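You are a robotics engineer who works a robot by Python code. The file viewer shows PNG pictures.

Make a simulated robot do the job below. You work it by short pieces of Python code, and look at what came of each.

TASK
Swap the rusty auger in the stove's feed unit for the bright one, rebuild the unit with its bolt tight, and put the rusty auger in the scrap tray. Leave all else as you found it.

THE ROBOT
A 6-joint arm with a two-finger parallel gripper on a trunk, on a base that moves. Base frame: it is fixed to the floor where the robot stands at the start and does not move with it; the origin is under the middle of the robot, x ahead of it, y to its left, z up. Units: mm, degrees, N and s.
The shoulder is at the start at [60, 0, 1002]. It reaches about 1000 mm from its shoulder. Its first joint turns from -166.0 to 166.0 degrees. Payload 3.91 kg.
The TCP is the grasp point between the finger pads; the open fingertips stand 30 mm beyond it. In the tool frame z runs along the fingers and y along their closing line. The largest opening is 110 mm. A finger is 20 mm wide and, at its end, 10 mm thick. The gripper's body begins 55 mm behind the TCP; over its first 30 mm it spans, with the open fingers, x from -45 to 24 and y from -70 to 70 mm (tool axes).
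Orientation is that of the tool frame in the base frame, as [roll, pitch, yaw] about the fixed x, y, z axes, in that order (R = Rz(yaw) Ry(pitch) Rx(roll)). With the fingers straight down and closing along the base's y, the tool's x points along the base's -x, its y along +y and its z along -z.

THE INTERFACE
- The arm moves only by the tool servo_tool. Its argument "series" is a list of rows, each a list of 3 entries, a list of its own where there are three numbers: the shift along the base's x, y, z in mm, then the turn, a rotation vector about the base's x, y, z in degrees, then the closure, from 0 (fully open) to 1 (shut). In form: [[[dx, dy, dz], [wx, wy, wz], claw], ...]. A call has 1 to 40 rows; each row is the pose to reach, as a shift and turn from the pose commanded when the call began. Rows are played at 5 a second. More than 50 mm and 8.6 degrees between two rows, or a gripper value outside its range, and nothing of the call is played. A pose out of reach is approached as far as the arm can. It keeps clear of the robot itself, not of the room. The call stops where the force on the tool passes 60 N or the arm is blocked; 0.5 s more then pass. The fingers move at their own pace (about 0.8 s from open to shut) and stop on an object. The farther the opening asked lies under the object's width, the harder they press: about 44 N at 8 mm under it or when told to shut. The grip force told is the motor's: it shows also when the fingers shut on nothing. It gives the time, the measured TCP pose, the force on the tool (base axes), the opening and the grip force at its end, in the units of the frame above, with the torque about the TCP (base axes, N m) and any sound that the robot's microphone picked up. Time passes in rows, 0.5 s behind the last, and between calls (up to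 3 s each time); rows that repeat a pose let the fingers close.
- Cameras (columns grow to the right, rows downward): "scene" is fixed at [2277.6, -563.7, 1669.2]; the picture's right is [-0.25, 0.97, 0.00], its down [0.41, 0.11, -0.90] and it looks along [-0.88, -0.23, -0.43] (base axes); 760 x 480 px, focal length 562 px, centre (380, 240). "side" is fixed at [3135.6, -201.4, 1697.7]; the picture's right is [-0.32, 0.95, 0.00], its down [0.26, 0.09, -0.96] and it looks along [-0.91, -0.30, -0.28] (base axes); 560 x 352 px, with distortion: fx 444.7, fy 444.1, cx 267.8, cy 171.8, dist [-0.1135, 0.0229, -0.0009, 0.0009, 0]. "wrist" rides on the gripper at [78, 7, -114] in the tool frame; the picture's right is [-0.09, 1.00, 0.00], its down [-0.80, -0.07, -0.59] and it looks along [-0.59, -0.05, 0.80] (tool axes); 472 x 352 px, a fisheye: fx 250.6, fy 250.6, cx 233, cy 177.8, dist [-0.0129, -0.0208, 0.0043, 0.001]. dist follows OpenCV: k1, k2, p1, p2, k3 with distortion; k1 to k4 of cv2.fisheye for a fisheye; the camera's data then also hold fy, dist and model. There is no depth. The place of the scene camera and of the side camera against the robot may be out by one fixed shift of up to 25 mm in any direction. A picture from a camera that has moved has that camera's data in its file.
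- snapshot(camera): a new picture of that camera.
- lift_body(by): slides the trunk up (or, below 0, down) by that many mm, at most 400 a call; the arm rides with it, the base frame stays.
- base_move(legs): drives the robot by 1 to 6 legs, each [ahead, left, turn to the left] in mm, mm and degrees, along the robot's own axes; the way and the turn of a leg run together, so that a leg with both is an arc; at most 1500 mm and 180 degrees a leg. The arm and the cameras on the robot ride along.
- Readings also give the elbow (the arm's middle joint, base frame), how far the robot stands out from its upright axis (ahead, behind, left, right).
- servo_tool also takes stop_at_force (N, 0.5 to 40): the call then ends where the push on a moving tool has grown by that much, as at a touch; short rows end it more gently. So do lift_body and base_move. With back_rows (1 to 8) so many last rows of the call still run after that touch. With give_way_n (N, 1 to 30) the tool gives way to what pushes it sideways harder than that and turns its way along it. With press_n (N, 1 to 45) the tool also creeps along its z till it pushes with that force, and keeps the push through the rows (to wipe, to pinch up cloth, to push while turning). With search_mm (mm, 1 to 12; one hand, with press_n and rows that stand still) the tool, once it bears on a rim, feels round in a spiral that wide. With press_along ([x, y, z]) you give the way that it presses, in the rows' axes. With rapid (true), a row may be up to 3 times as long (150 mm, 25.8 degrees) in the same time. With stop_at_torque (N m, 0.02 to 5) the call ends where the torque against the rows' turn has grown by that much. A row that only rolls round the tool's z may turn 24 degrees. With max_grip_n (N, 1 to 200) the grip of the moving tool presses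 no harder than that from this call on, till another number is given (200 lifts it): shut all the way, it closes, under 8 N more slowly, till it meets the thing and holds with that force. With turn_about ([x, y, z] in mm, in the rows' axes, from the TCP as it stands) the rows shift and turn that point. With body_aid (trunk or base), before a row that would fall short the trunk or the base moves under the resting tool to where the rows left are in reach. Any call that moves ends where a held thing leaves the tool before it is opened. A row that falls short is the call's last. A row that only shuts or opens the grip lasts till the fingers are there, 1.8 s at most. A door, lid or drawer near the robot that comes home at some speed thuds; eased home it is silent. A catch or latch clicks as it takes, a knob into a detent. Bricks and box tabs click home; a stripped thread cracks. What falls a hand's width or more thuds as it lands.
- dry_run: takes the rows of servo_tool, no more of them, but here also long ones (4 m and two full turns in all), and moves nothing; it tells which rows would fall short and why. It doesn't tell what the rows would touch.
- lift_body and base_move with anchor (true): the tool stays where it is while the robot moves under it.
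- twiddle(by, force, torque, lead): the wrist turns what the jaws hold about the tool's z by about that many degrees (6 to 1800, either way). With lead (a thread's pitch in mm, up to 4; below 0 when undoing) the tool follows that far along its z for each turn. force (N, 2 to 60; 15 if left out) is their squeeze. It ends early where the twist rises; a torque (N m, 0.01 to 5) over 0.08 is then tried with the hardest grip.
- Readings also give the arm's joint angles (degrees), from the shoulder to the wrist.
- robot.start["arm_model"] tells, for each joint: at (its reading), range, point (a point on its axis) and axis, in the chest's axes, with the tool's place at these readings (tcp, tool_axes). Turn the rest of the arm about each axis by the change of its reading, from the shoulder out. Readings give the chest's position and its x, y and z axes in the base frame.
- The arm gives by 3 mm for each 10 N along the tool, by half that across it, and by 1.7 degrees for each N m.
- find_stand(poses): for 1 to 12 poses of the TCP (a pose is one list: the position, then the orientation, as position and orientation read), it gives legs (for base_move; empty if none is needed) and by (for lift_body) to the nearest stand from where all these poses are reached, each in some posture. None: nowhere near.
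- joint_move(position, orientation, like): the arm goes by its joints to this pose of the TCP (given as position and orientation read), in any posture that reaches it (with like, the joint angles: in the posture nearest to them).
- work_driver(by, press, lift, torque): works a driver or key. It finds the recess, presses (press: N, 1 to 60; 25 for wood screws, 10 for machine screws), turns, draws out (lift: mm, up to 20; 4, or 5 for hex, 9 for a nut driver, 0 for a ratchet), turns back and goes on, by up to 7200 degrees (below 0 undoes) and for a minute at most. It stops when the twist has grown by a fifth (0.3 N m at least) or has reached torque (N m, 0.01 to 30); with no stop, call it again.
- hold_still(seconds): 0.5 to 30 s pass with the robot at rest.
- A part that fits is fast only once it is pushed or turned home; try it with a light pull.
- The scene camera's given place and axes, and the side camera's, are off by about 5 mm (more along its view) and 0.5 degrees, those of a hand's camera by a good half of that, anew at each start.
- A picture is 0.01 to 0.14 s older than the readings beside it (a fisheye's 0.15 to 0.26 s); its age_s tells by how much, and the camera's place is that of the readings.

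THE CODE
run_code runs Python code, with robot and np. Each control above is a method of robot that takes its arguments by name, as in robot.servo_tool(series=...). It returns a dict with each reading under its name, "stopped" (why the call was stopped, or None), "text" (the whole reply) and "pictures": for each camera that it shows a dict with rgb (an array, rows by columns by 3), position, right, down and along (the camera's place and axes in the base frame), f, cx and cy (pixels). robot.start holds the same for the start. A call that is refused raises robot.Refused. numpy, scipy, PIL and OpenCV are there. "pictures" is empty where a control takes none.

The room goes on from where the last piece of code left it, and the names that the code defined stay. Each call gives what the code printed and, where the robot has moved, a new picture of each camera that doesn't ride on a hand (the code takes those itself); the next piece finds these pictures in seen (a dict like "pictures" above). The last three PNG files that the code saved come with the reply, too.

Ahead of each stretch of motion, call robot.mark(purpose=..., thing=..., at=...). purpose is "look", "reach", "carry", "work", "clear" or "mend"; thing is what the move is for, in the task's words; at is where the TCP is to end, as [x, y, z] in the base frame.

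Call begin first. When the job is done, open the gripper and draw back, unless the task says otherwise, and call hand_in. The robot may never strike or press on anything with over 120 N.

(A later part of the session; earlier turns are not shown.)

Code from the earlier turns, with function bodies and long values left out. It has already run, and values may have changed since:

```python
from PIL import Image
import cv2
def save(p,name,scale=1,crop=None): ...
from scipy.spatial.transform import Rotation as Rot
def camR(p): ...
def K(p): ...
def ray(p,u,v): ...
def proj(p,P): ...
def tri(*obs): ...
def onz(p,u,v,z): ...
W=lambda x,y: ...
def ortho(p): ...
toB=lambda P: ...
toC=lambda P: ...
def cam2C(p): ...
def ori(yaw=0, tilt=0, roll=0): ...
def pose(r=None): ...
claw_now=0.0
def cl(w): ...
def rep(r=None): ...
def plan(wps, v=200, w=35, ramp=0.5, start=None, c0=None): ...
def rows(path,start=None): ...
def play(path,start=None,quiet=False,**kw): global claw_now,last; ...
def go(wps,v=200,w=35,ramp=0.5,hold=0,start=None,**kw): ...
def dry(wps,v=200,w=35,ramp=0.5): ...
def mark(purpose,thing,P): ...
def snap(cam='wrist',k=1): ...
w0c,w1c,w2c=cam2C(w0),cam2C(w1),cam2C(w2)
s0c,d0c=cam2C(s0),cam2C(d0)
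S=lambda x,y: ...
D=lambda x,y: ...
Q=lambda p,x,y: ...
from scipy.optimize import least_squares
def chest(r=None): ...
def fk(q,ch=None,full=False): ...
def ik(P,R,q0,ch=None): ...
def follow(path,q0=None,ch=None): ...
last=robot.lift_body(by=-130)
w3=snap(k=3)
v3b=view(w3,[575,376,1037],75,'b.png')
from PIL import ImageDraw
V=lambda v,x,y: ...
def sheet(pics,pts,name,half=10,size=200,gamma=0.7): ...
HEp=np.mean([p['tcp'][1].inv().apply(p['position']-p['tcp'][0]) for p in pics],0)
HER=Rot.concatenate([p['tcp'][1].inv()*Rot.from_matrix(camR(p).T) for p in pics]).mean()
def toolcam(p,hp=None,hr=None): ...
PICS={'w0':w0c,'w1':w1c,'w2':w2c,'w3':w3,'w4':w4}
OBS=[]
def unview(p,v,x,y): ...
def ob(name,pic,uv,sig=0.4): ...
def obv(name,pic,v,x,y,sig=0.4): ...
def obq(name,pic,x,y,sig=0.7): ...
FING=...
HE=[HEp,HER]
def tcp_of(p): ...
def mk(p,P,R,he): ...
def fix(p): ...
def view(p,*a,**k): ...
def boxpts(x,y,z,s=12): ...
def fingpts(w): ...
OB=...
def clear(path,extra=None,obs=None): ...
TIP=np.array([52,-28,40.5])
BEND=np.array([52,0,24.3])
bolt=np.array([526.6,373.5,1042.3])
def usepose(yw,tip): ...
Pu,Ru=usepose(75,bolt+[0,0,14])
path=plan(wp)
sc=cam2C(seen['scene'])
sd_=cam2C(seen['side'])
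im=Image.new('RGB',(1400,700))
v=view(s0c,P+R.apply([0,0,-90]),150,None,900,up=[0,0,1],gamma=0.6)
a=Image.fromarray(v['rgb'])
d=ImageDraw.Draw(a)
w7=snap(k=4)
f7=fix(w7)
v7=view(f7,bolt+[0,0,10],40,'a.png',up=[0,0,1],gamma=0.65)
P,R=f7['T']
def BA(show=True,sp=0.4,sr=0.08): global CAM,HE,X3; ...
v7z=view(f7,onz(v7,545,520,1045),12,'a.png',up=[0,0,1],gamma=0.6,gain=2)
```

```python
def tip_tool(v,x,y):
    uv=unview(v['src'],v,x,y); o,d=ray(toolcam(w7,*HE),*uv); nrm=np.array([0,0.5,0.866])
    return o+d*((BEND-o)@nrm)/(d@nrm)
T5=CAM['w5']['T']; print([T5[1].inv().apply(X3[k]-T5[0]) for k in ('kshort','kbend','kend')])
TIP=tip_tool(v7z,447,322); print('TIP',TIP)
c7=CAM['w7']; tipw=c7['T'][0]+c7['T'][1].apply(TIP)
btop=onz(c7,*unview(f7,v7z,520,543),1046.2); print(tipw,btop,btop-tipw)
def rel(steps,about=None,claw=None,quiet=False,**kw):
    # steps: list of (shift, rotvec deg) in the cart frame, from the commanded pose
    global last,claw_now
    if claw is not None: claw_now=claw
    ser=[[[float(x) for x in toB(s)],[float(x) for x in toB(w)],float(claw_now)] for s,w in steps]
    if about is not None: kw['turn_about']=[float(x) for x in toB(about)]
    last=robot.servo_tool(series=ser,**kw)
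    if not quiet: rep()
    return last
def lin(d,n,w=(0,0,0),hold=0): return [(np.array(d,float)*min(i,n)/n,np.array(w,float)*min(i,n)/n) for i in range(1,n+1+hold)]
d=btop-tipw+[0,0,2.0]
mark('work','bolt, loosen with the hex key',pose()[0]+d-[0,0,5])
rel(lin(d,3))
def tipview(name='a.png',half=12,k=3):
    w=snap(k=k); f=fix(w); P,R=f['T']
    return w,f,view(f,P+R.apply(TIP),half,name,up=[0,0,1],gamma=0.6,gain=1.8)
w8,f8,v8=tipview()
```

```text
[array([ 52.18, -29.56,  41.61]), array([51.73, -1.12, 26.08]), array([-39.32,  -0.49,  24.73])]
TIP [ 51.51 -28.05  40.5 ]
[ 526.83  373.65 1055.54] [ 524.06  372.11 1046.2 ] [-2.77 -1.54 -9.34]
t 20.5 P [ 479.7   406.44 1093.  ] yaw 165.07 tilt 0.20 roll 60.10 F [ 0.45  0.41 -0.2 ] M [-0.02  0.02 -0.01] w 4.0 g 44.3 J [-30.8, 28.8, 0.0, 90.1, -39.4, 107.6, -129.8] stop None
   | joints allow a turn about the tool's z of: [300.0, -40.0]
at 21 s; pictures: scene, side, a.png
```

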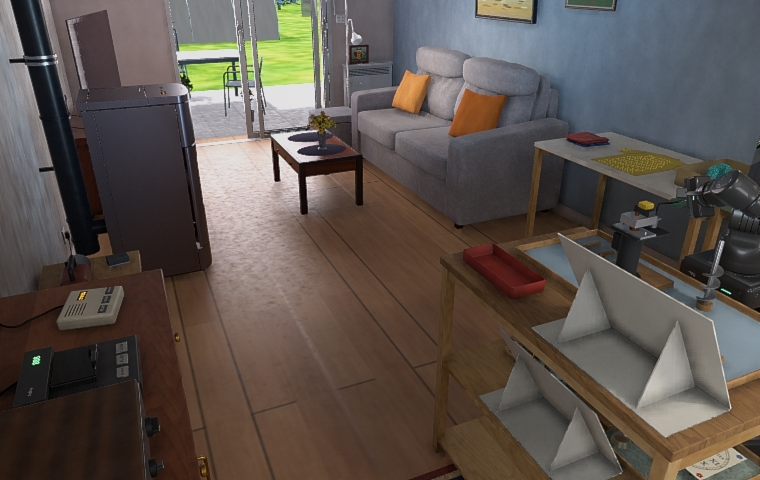

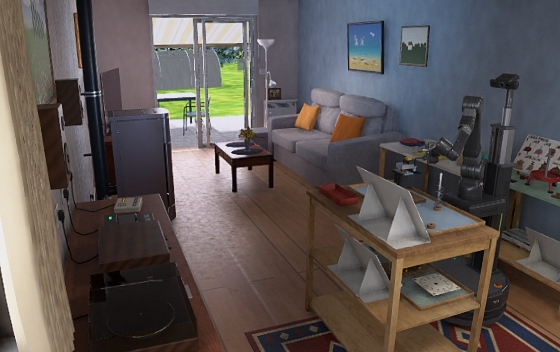

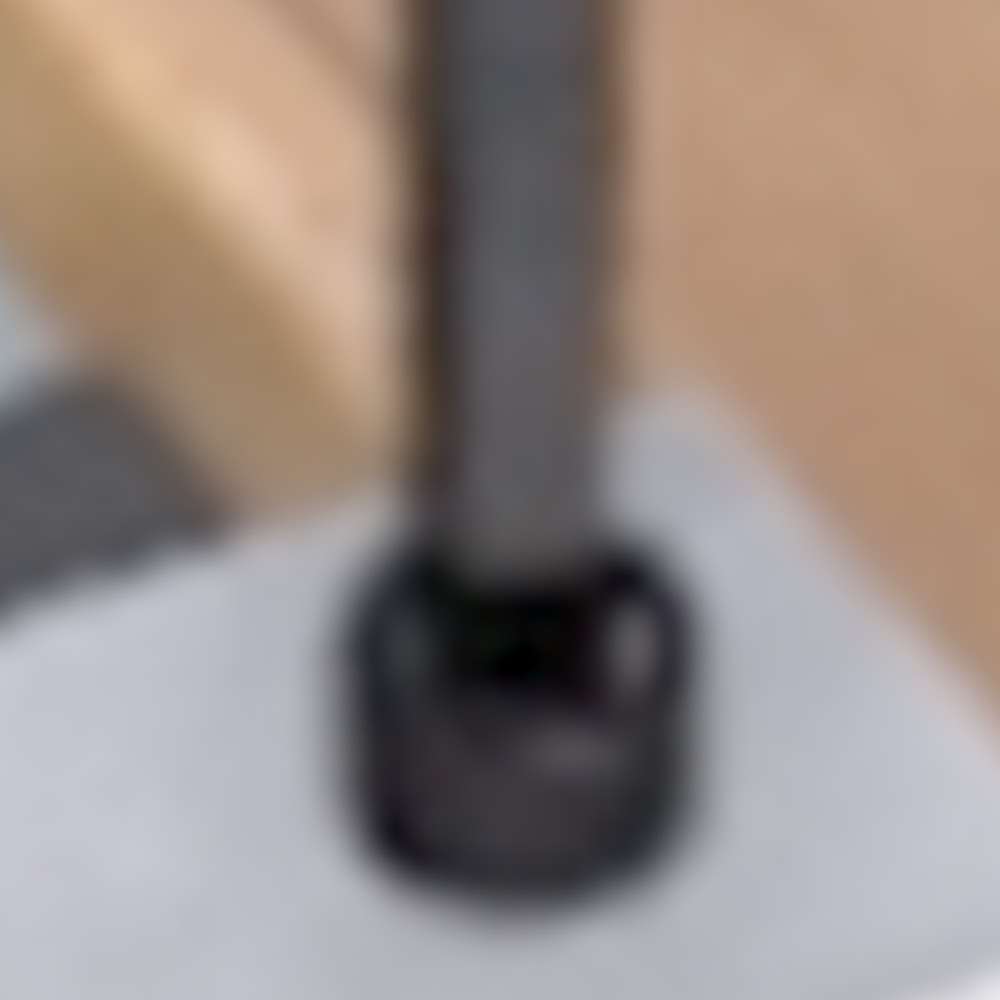

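```python
def gray(p): return cv2.cvtColor(np.clip(p['rgb'],0,255).astype(np.uint8),cv2.COLOR_RGB2GRAY)
def track(a,b,uvs,win=15):
    p0=np.array(uvs,np.float32).reshape(-1,1,2)
    p1,st,er=cv2.calcOpticalFlowPyrLK(gray(a),gray(b),p0,None,winSize=(win,win),maxLevel=2,criteria=(3,50,0.001))
    return (p1-p0).reshape(-1,2)
far=np.array([[955,175],[1066,265],[976,290],[1066,375],[890,30],[830,150]])/2.5
print('far',track(w7,w8,far))
near=np.array([[405,238],[302,148],[150,148],[247,329],[150,25]])/2.5
print('near',track(w7,w8,near))
print('hand',track(w7,w8,np.array([[560,180],[381,580],[776,560]])/2.5))
print(w8['position']-w7['position'],w8['along']-w7['along'],w7['age_s'],w8['age_s'])
for w in (w7,w8): print(proj(fix(w),[X3['tabL'],X3['f1'],X3['boltmid']]).ravel())
w8b=snap(); print(track(w8,w8b,near))
```

```text
far [[ 0.53  0.03]
 [ 0.58  0.03]
 [ 0.78  0.07]
 [ 0.7   0.12]
 [ 0.44  0.04]
 [ 0.71 -0.01]]
near [[ 2.13 -1.1 ]
 [ 0.42 -2.85]
 [-2.07 -2.63]
 [-0.41  0.49]
 [-1.86 -4.79]]
hand [[ 0.07  0.08]
 [-0.04 -0.01]
 [-0.    0.01]]
[-0.28 -1.31 -5.4 ] [ 0. -0. -0.] 0.182 0.181
[162.86  92.64  97.99 127.47 170.92  68.94]
[167.9   93.32 100.33 129.22 176.3   68.82]
[[ 0.    0.03]
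 [-0.03  0.04]
 [ 0.01  0.02]
 [ 0.01 -0.04]
 [ 0.01 -0.01]]
at 21 s; pictures: none, as the robot has not moved
```

```python
def pnp(c0,Xs,uvs,sig=0.2,sp=3,sr=0.3,verbose=True):
    P0,R0_=c0['T']
    def cam(x): return mk(c0,P0+x[:3],Rot.from_rotvec(x[3:],degrees=True)*R0_,HE)
    def res(x): return np.r_[((proj(cam(x),Xs)-uvs)/sig).ravel(),x[:3]/sp,x[3:]/sr]
    s=least_squares(res,np.zeros(6),loss='soft_l1',f_scale=1.5)
    if verbose: print('pnp',s.x,'sd',np.sqrt(np.diag(np.linalg.inv(s.jac.T@s.jac))),'res',np.linalg.norm(proj(cam(s.x),Xs)-uvs,axis=1))
    return cam(s.x)
uv=np.array([[405,238],[302,148],[150,148],[247,329],[150,25],[428,182],[85,378],[335,200],[480,66],[362,135]])/2.5-0.5
zs=[1041,1037,1017,1011,1020,1044,863,1011,1092,1061]
Xs=np.array([onz(c7,*a,z) for a,z in zip(uv,zs)]+[ray(c7,*a)[0]+2000*ray(c7,*a)[1] for a in far])
uva=np.r_[uv,far]; fl=track(w7,w8,uva,11); print(fl)
c8=pnp(c7,Xs,uva+fl)
print(c8['T'][0]+c8['T'][1].apply(TIP),btop, last['chest position'],last['robot x, y, heading'])
```

```text
[[ 2.16 -1.08]
 [ 0.41 -2.81]
 [-2.05 -2.63]
 [-0.47  0.45]
 [-2.23 -4.4 ]
 [ 1.98 -1.82]
 [-1.77  0.97]
 [ 0.83 -1.23]
 [ 3.72 -4.61]
 [ 1.46 -3.14]
 [ 0.51  0.04]
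 [ 0.63 -0.  ]
 [ 0.77  0.09]
 [ 0.71  0.1 ]
 [ 0.41 -0.05]
 [ 0.11 -0.57]]
pnp [-2.57 -2.25 -4.97 -0.05 -0.04  0.01] sd [0.09 0.14 0.19 0.03 0.06 0.03] res [0.49 0.28 0.17 0.19 0.52 0.11 0.3  0.28 0.92 0.07 0.1  0.04 0.19 0.09
 0.11 0.62]
[ 524.29  371.37 1050.64] [ 524.06  372.11 1046.2 ] [317.3, 212.4, 977.1] [316.4, 215.4, -51.8]
at 21 s; pictures: none, as the robot has not moved
```

```python
rel([([-0.3,0.6,-1.5],[0,0,0])]+[([-0.3,0.6,-1.5-0.7*i],[0,0,0]) for i in range(1,12)],stop_at_force=3)
w9,f9,v9=tipview()
REF=dict(w=w7,c=c7,uv=uva[:-1],X=Xs[:-1])
def where(w):
    c=pnp(REF['c'],REF['X'],REF['uv']+track(REF['w'],w,REF['uv'],11)); print('tip - socket',c['T'][0]+c['T'][1].apply(TIP)-btop); return c
c9=where(w9)
```

```text
t 22.7 P [ 478.24  407.34 1089.7 ] yaw 164.40 tilt -0.81 roll 60.30 F [1.39 0.3  0.8 ] M [-0.01 -0.13  0.07] w 4.0 g 44.3 J [-31.1, 29.1, 0.0, 90.7, -39.5, 107.0, -128.8] stop stopped in row 8: the force on the tool changed by as much as was asked; the commanded pose now lies on the row's line, as far along as the tool got
   | joints allow a turn about the tool's z of: [300.0, -40.0]
   | stopped in row 8: the force on the tool changed by as much as was asked; the commanded pose now lies on the row's line, as far along as the tool got
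pnp [-3.24 -1.34 -9.54 -0.41 -0.4   0.14] sd [0.1  0.13 0.16 0.04 0.06 0.03] res [0.79 0.54 0.16 0.16 0.96 1.28 0.24 0.35 3.02 1.1  0.09 0.24 0.45 0.09
 0.41]
tip - socket [-0.08 -0.01  0.36]
at 23 s; pictures: scene, side, a.png
```

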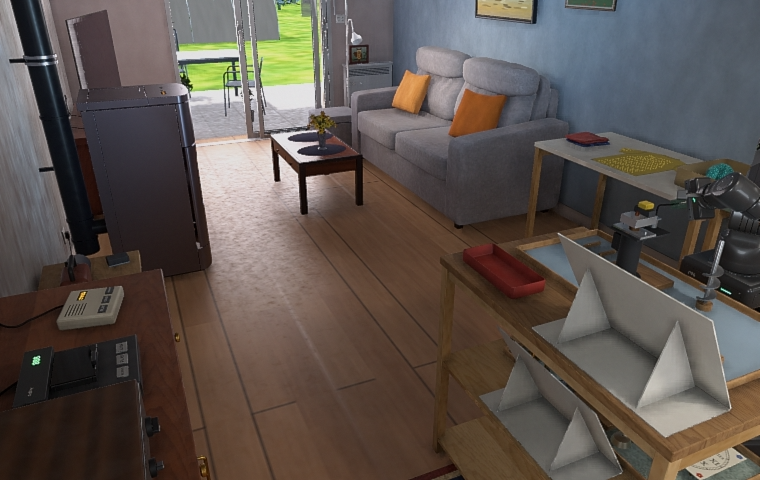

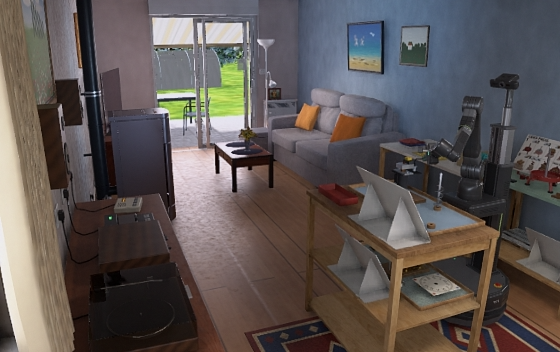

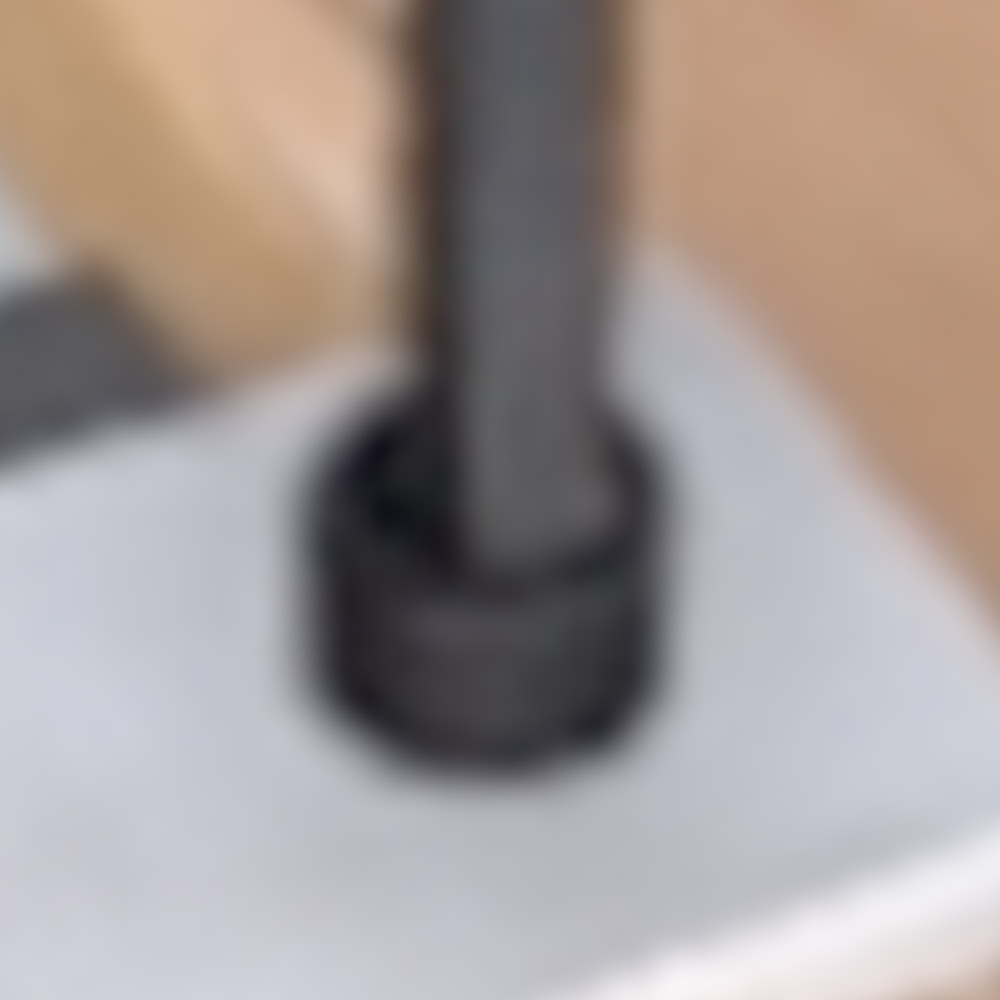

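```python
def about(): return pose()[1].apply(TIP)
st=[(np.array([0.55,-0.25,0])*min(1,i/2),[0,0,2.5*i]) for i in range(1,9)]
rel(st,about=about(),press_n=4,press_along=[0,0,-1],stop_at_torque=0.35)
w10,f10,v10=tipview()
print(f10['T'][0]+f10['T'][1].apply(TIP),f9['T'][0]+f9['T'][1].apply(TIP))
```

```text
t 24.6 P [ 471.2   389.17 1085.6 ] yaw -175.47 tilt -0.20 roll 60.10 F [ 2.89 -1.02  1.  ] M [-0.08 -0.19  0.  ] w 4.0 g 45.0 J [-33.2, 21.7, 0.0, 103.3, -50.0, 92.9, -136.1] stop None
   | joints allow a turn about the tool's z of: [300.0, -30.0]
[ 523.58  371.83 1041.85] [ 522.72  373.28 1045.5 ]
at 25 s; pictures: scene, side, a.png
```

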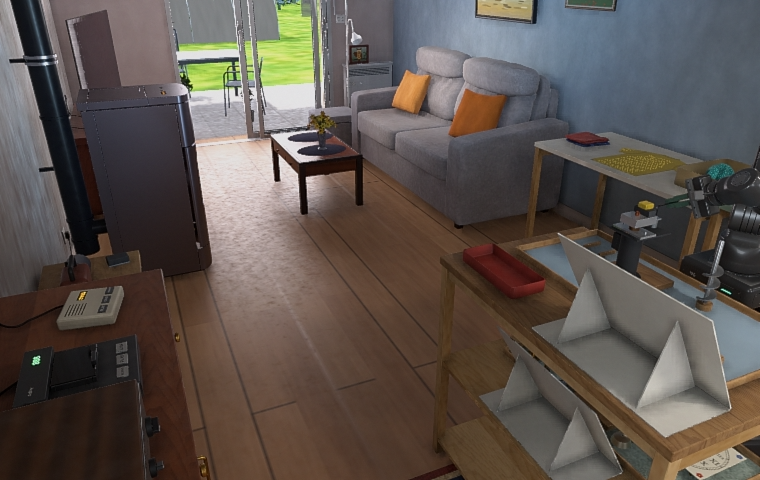

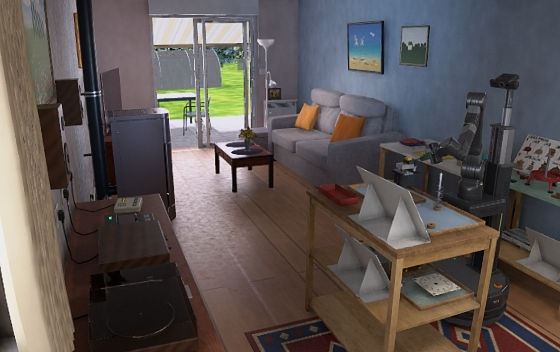

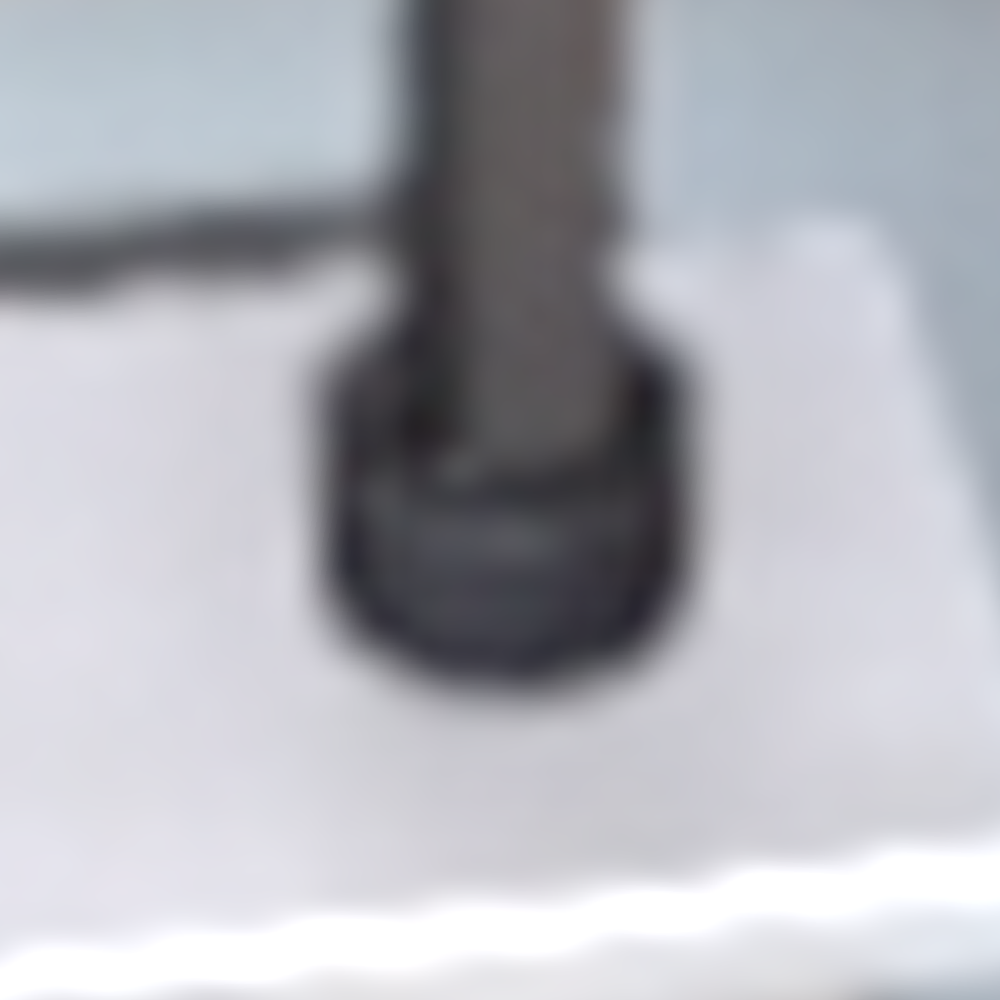

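```python
def tq():
    F=toC(last['ft_force']); M=toC(last['moment']); m=M-np.cross(about()/1000,F); print('   torque at tip',m,'tip',pose()[0]+about()); return m
tq()
for k in range(2):
    rel(lin([0,0,0],3,[0,0,7]),about=about(),press_n=4,press_along=[0,0,-1],stop_at_torque=0.7); m=tq()
    if last['stopped'] or abs(m[2])>0.5: break
w11,f11,v11=tipview(half=30)
```

```text
torque at tip [-0.02 -0.01  0.01] tip [ 524.35  372.35 1041.19]
t 25.6 P [ 468.75  383.2  1085.5 ] yaw -169.25 tilt -1.21 roll 60.19 F [3.51 1.04 2.8 ] M [-0.03 -0.31  0.04] w 4.0 g 44.0 J [-33.4, 18.8, 0.0, 107.9, -54.2, 87.3, -137.8] stop None
   | joints allow a turn about the tool's z of: [310.0, -30.0]
   torque at tip [-0.05 -0.   -0.05] tip [ 523.96  373.08 1041.57]
t 26.7 P [ 468.65  374.08 1086.  ] yaw -161.83 tilt -0.61 roll 60.50 F [ 2.83 -0.46  4.1 ] M [-0.06 -0.38 -0.04] w 4.1 g 43.7 J [-33.0, 16.0, 0.0, 112.0, -58.5, 82.0, -140.0] stop None
   | joints allow a turn about the tool's z of: [310.0, -30.0]
   torque at tip [-0.03 -0.03 -0.02] tip [ 524.53  370.37 1041.91]
at 27 s; pictures: scene, side, a.png
```

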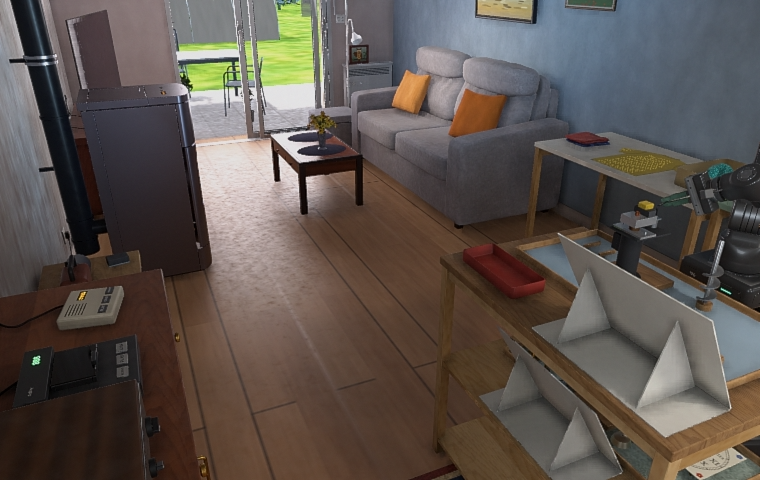

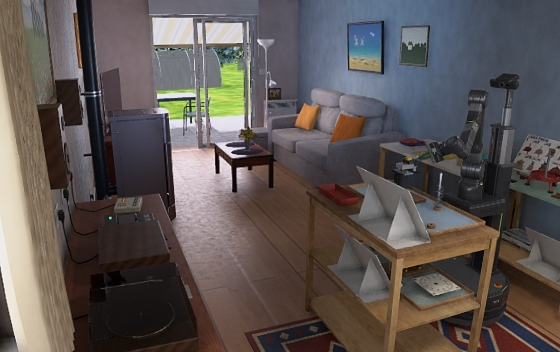

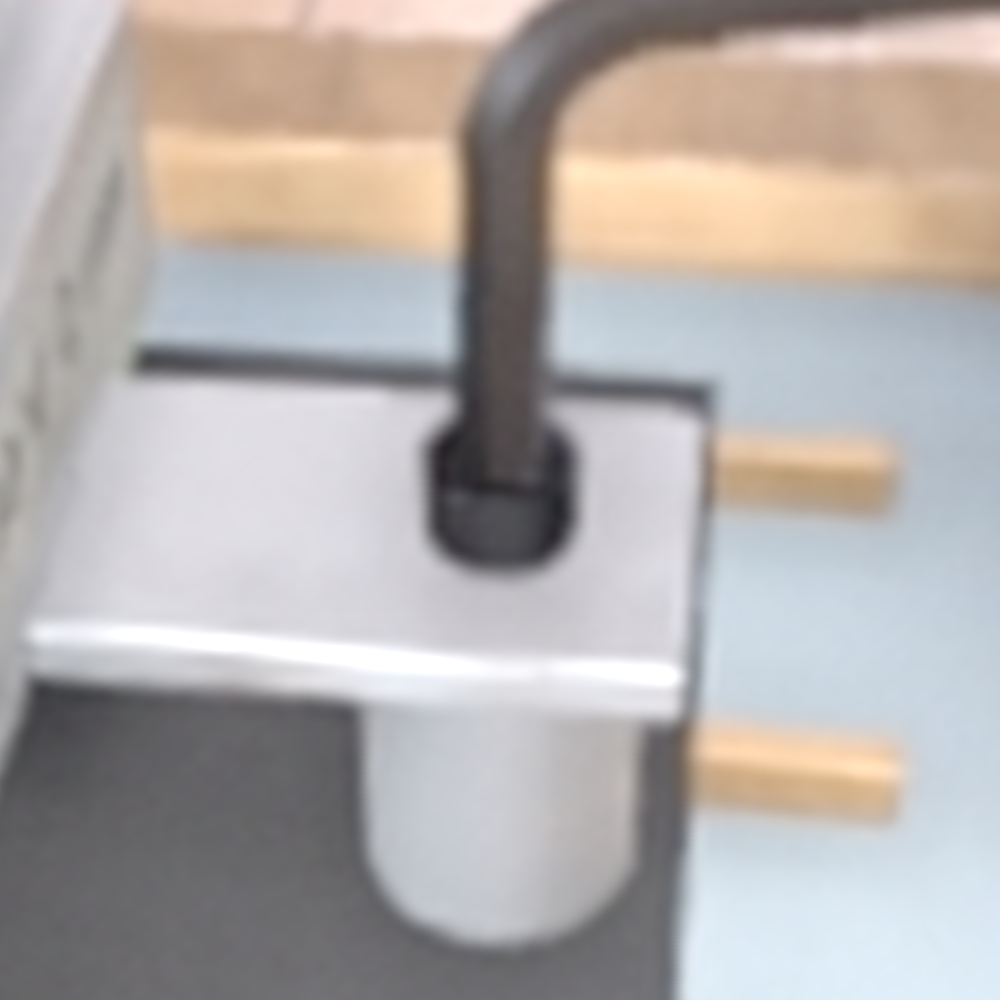

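```python
for k in range(3):
    rel(lin([0.15,0,0],3,[0,0,7]),about=about(),press_n=4,press_along=[0,0,-1],stop_at_torque=0.7); m=tq()
    if last['stopped'] or abs(m[2])>0.45: break
w12,f12,v12=tipview(half=30)
```

```text
t 27.8 P [ 468.09  369.03 1086.7 ] yaw -154.70 tilt -0.80 roll 60.20 F [2.79 0.46 2.9 ] M [ 0.03 -0.33 -0.03] w 4.1 g 44.1 J [-31.8, 12.9, 0.0, 116.0, -63.1, 75.6, -142.8] stop None
   | joints allow a turn about the tool's z of: [310.0, -20.0]
   torque at tip [-0.   -0.05 -0.05] tip [ 523.96  372.7  1042.59]
t 28.9 P [ 469.02  360.88 1085.  ] yaw -148.26 tilt -1.21 roll 60.39 F [ 3.39 -0.4   2.7 ] M [ 0.07 -0.33 -0.02] w 4.1 g 43.9 J [-29.9, 10.0, 0.0, 119.7, -68.1, 69.1, -144.5] stop None
   | joints allow a turn about the tool's z of: [310.0, -20.0]
   torque at tip [ 0.06 -0.04  0.04] tip [ 524.27  371.09 1041.15]
t 29.9 P [ 470.31  355.12 1085.3 ] yaw -140.86 tilt -1.22 roll 60.49 F [2.98 0.06 4.2 ] M [ 0.15 -0.35 -0.02] w 4.1 g 44.8 J [-26.7, 7.1, 0.0, 123.2, -74.1, 61.4, -146.8] stop None
   | joints allow a turn about the tool's z of: [320.0, -20.0]
   torque at tip [0.07 0.01 0.03] tip [ 523.84  372.3  1041.49]
at 30 s; pictures: scene, side, a.png
```

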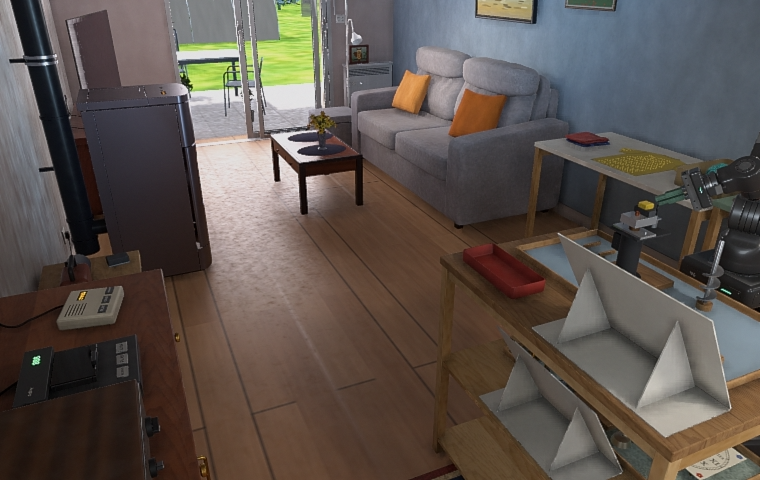

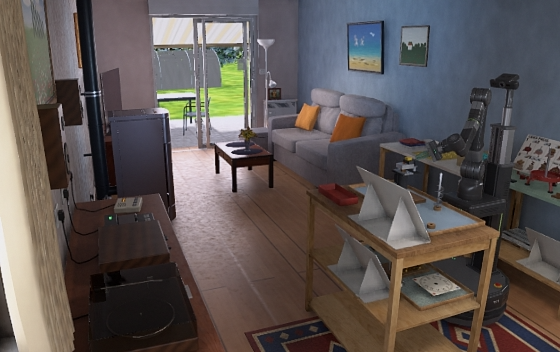

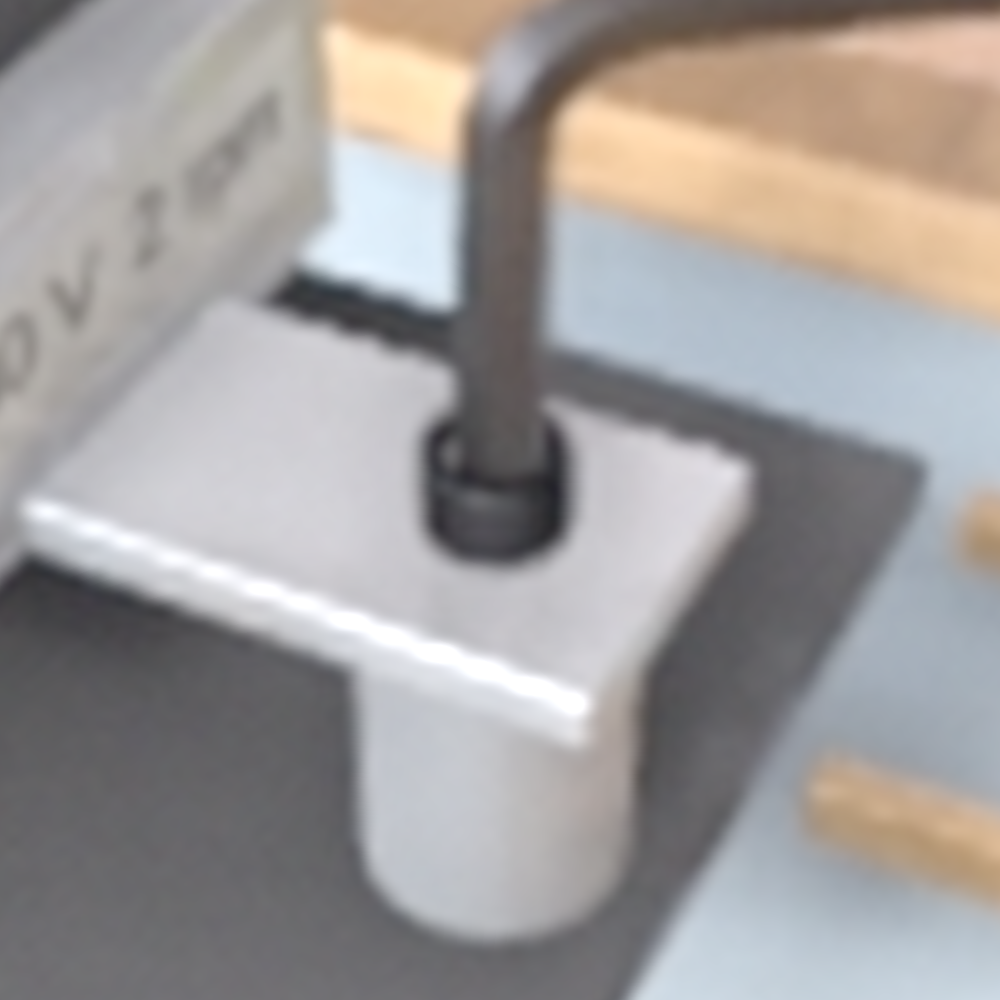

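```python
mark('work','bolt, feel whether the key bites',usepose(71,[524,372,1042])[0])
rel(lin([0.3,0,0],15,[0,0,-58]),about=about(),press_n=6,press_along=[0,0,-1],stop_at_torque=0.3); m=tq()
w13,f13,v13=tipview(half=12)
```

```text
t 33.4 P [ 480.97  408.36 1086.9 ] yaw 161.92 tilt -0.20 roll 60.30 F [-0.56 -0.06  4.4 ] M [-0.17 -0.12  0.07] w 4.0 g 44.2 J [-30.4, 30.5, 0.0, 88.9, -37.8, 108.7, -127.8] stop None
   | joints allow a turn about the tool's z of: [300.0, -40.0]
   torque at tip [-0.01  0.04  0.09] tip [ 523.52  372.26 1042.56]
at 33 s; pictures: scene, side, a.png
```

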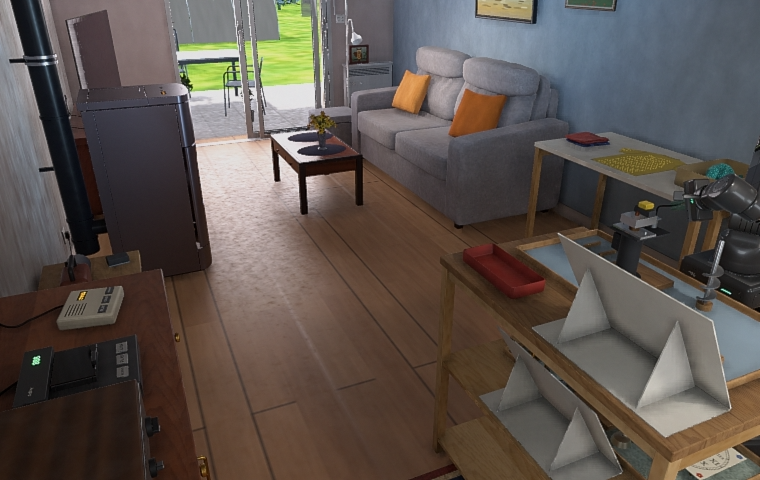

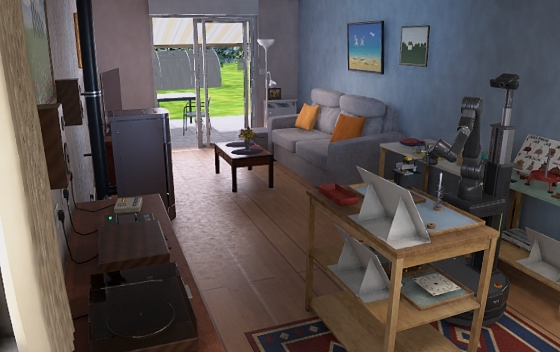

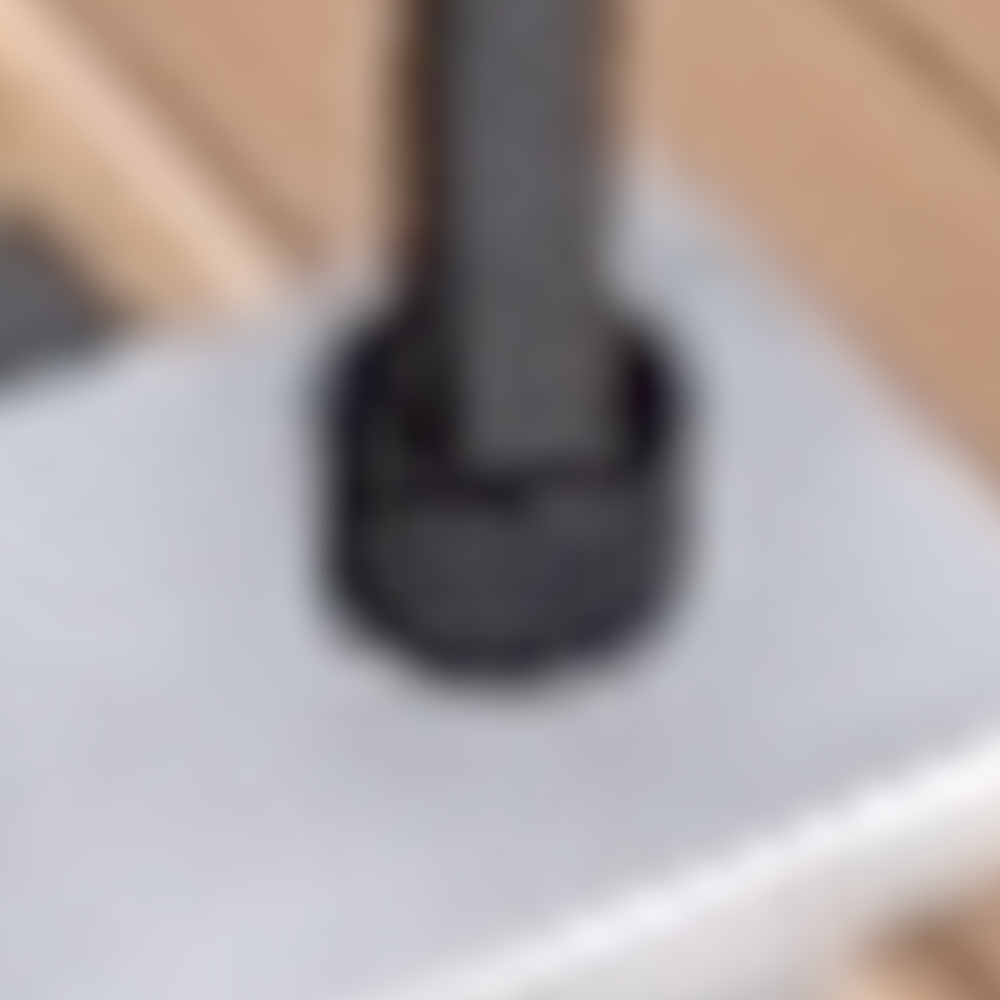

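```python
def feel(k=6):
    global last
    rs=[robot.hold_still(seconds=0.5) for i in range(k)]; last=rs[-1]
    F=toC(np.mean([r.get('mean force',r['ft_force']) for r in rs],0)); M=toC(np.mean([r['moment'] for r in rs],0))
    print('mean F',F,'M',M.round(3).tolist(),'at tip',(M-np.cross(about()/1000,F)).round(3).tolist()); return F,M,rs
F,M,rs=feel(6); print(rs[-1]['text']); print([r['moment'] for r in rs]); print([r['position'] for r in rs])
```

```text
mean F [-1.15  0.61  6.36] M [-0.187, -0.136, 0.087] at tip [0.015, 0.085, 0.102]
time_s: 36.5
position: [618.9, -122.1, 1086.7]
orientation: [119.7, -0.3, -69.3]
ft_force: [-0.6, 1.4, 6.9]
mean force: [-0.08, 1.01, 6.21]
moment: [-0.24, 0.05, 0.06]
grip_width: 4.0
gripper_force: 43.7
joint angles: [-30.4, 30.4, 0.0, 88.9, -37.9, 108.6, -127.7]
elbow: [514.6, 99.5, 1371.9]
trunk travel left (down, up): [-387.0, 153.0]
robot x, y, heading: [316.4, 215.4, -51.8]
stands out: [582.0, 280.0, 295.0, 280.0]
chest position: [317.4, 211.7, 976.5]
chest axes: [[0.6201, -0.7845, -0.0004], [0.7845, 0.6201, -0.0007], [0.0008, 0.0002, 1.0]]
[[-0.21, 0.09, 0.12], [-0.2, 0.03, 0.1], [-0.23, 0.07, 0.1], [-0.25, 0.06, 0.09], [-0.21, 0.07, 0.05], [-0.24, 0.05, 0.06]]
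[[618.9, -122.1, 1086.7], [618.9, -122.1, 1086.7], [618.9, -122.1, 1086.7], [618.9, -122.1, 1086.7], [618.9, -122.1, 1086.7], [618.9, -122.1, 1086.7]]
at 36 s; pictures: scene, side
```

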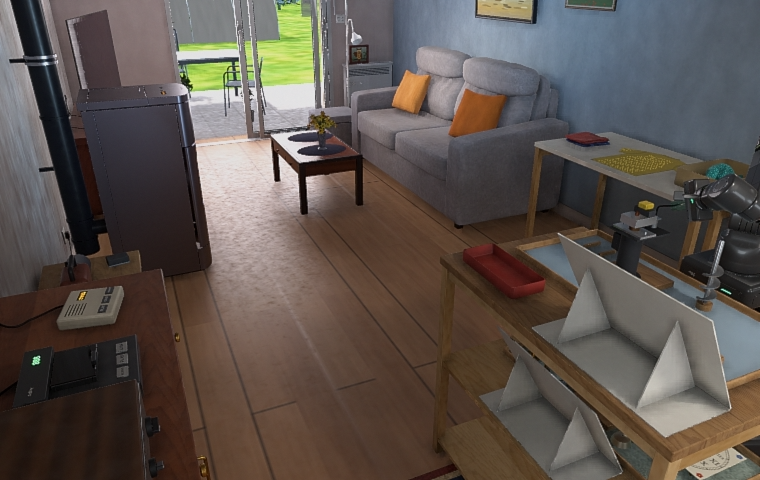

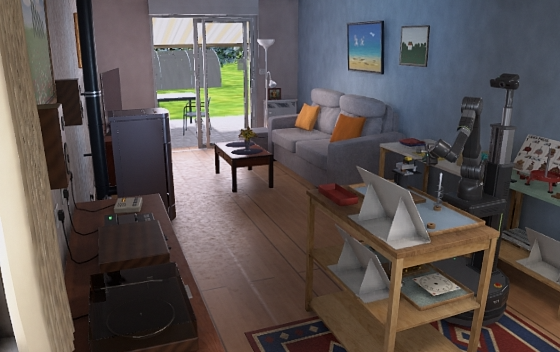

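```python
rel(lin([-0.1,0,0],4,[0,0,-6]),about=about(),press_n=6,press_along=[0,0,-1],stop_at_torque=0.3); m=tq()
F,M,rs=feel(4)
w14,f14,v14=tipview(half=12)
```

```text
t 37.6 P [ 485.13  413.75 1087.1 ] yaw 156.45 tilt 0.40 roll 60.40 F [-1.21 -1.21  4.6 ] M [-0.19 -0.    0.07] w 4.0 g 44.0 J [-29.1, 32.7, 0.0, 84.9, -34.6, 112.7, -125.6] stop None
   | joints allow a turn about the tool's z of: [290.0, -40.0]
   torque at tip [0.05 0.12 0.17] tip [ 523.43  373.42 1042.53]
mean F [-1.82 -0.4   4.78] M [-0.168, -0.026, 0.042] at tip [0.043, 0.076, 0.132]
at 40 s; pictures: scene, side, a.png
```

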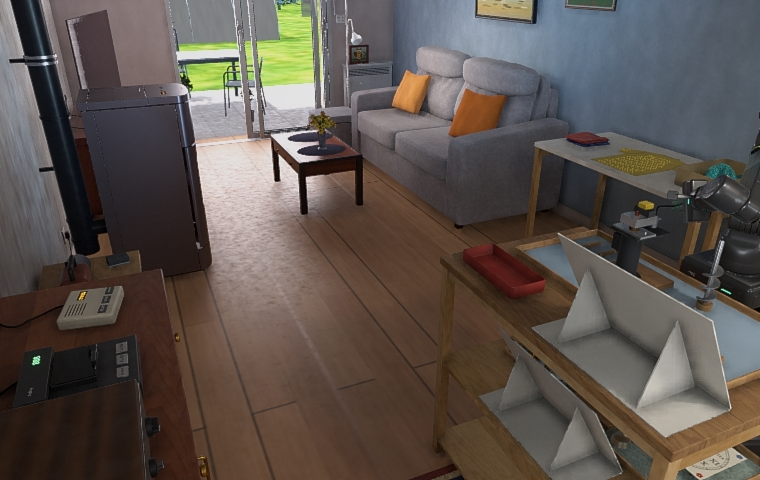

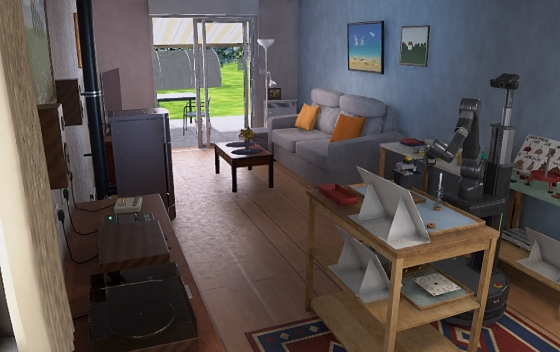

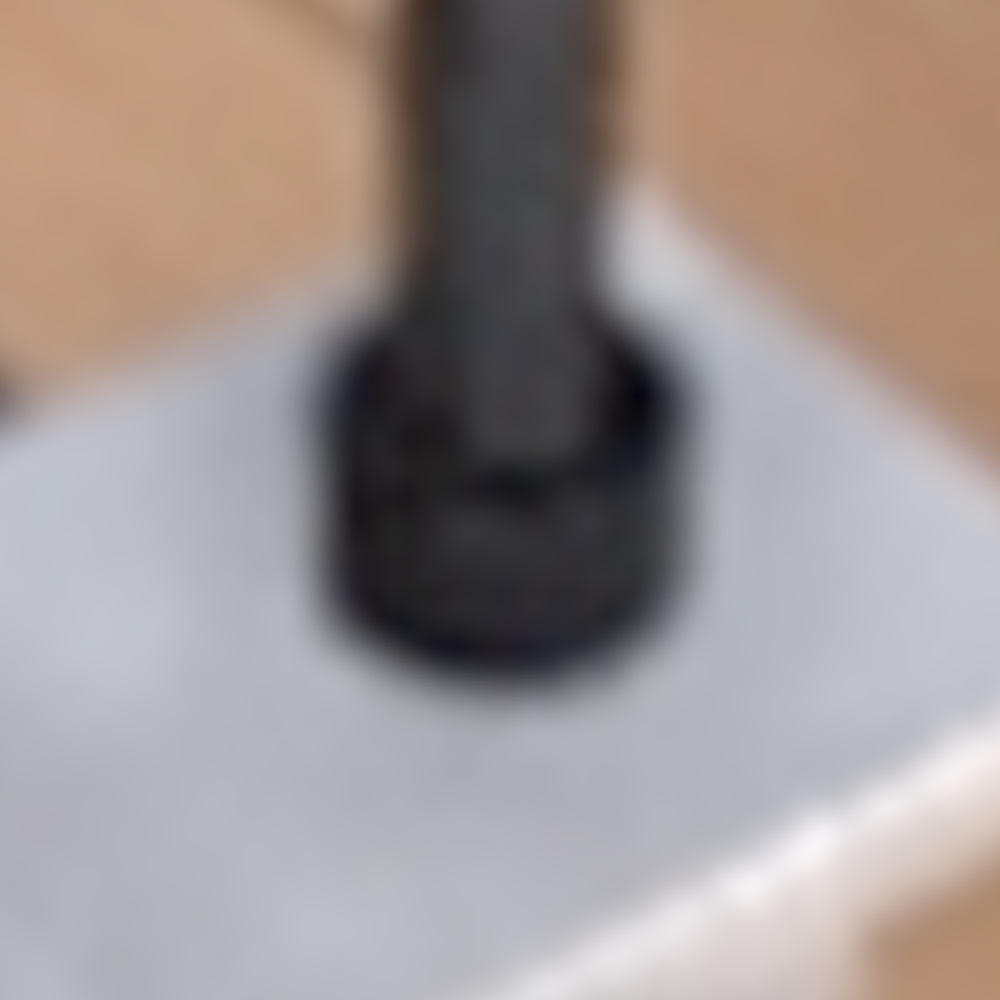

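```python
mark('work','bolt, loosen with the hex key',usepose(126,[524,372,1042])[0])
for a,k in ((14,4),(10,3),(36,7)):
    rel(lin([0,0,0],k,[0,0,a]),about=about(),press_n=5,press_along=[0,0,-1],stop_at_torque=0.7); F,M,rs=feel(3)
    if last['stopped']: break
w15,f15,v15=tipview(half=30); save(w15,'w15.png',2.5)
```

```text
t 40.9 P [ 475.74  403.07 1085.6 ] yaw 169.07 tilt -0.61 roll 60.40 F [0.17 0.38 3.8 ] M [-0.08 -0.07 -0.12] w 4.0 g 44.8 J [-31.7, 27.8, 0.0, 93.8, -41.9, 103.6, -130.4] stop None
   | joints allow a turn about the tool's z of: [300.0, -40.0]
mean F [-0.22 -0.51  3.92] M [-0.114, -0.122, -0.127] at tip [0.027, 0.053, -0.096]
t 43.5 P [ 471.55  393.63 1086.1 ] yaw 179.35 tilt -0.40 roll 60.40 F [ 0.13 -0.48  5.3 ] M [-0.15 -0.22 -0.14] w 4.0 g 43.7 J [-33.0, 23.9, 0.0, 100.3, -47.4, 96.6, -134.1] stop None
   | joints allow a turn about the tool's z of: [300.0, -30.0]
mean F [-0.33 -1.5   4.73] M [-0.154, -0.21, -0.113] at tip [0.015, 0.019, -0.029]
t 47.0 P [ 468.38  358.96 1085.5 ] yaw -144.99 tilt -1.02 roll 60.60 F [ 4.28 -0.08  5.7 ] M [ 0.05 -0.44 -0.09] w 4.1 g 43.8 J [-28.9, 8.9, 0.0, 121.4, -70.8, 66.2, -145.2] stop None
   | joints allow a turn about the tool's z of: [320.0, -20.0]
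mean F [ 3.78 -0.62  5.87] M [0.075, -0.468, -0.093] at tip [0.025, 0.018, -0.011]
at 49 s; pictures: scene, side, a.png, w15.png
```

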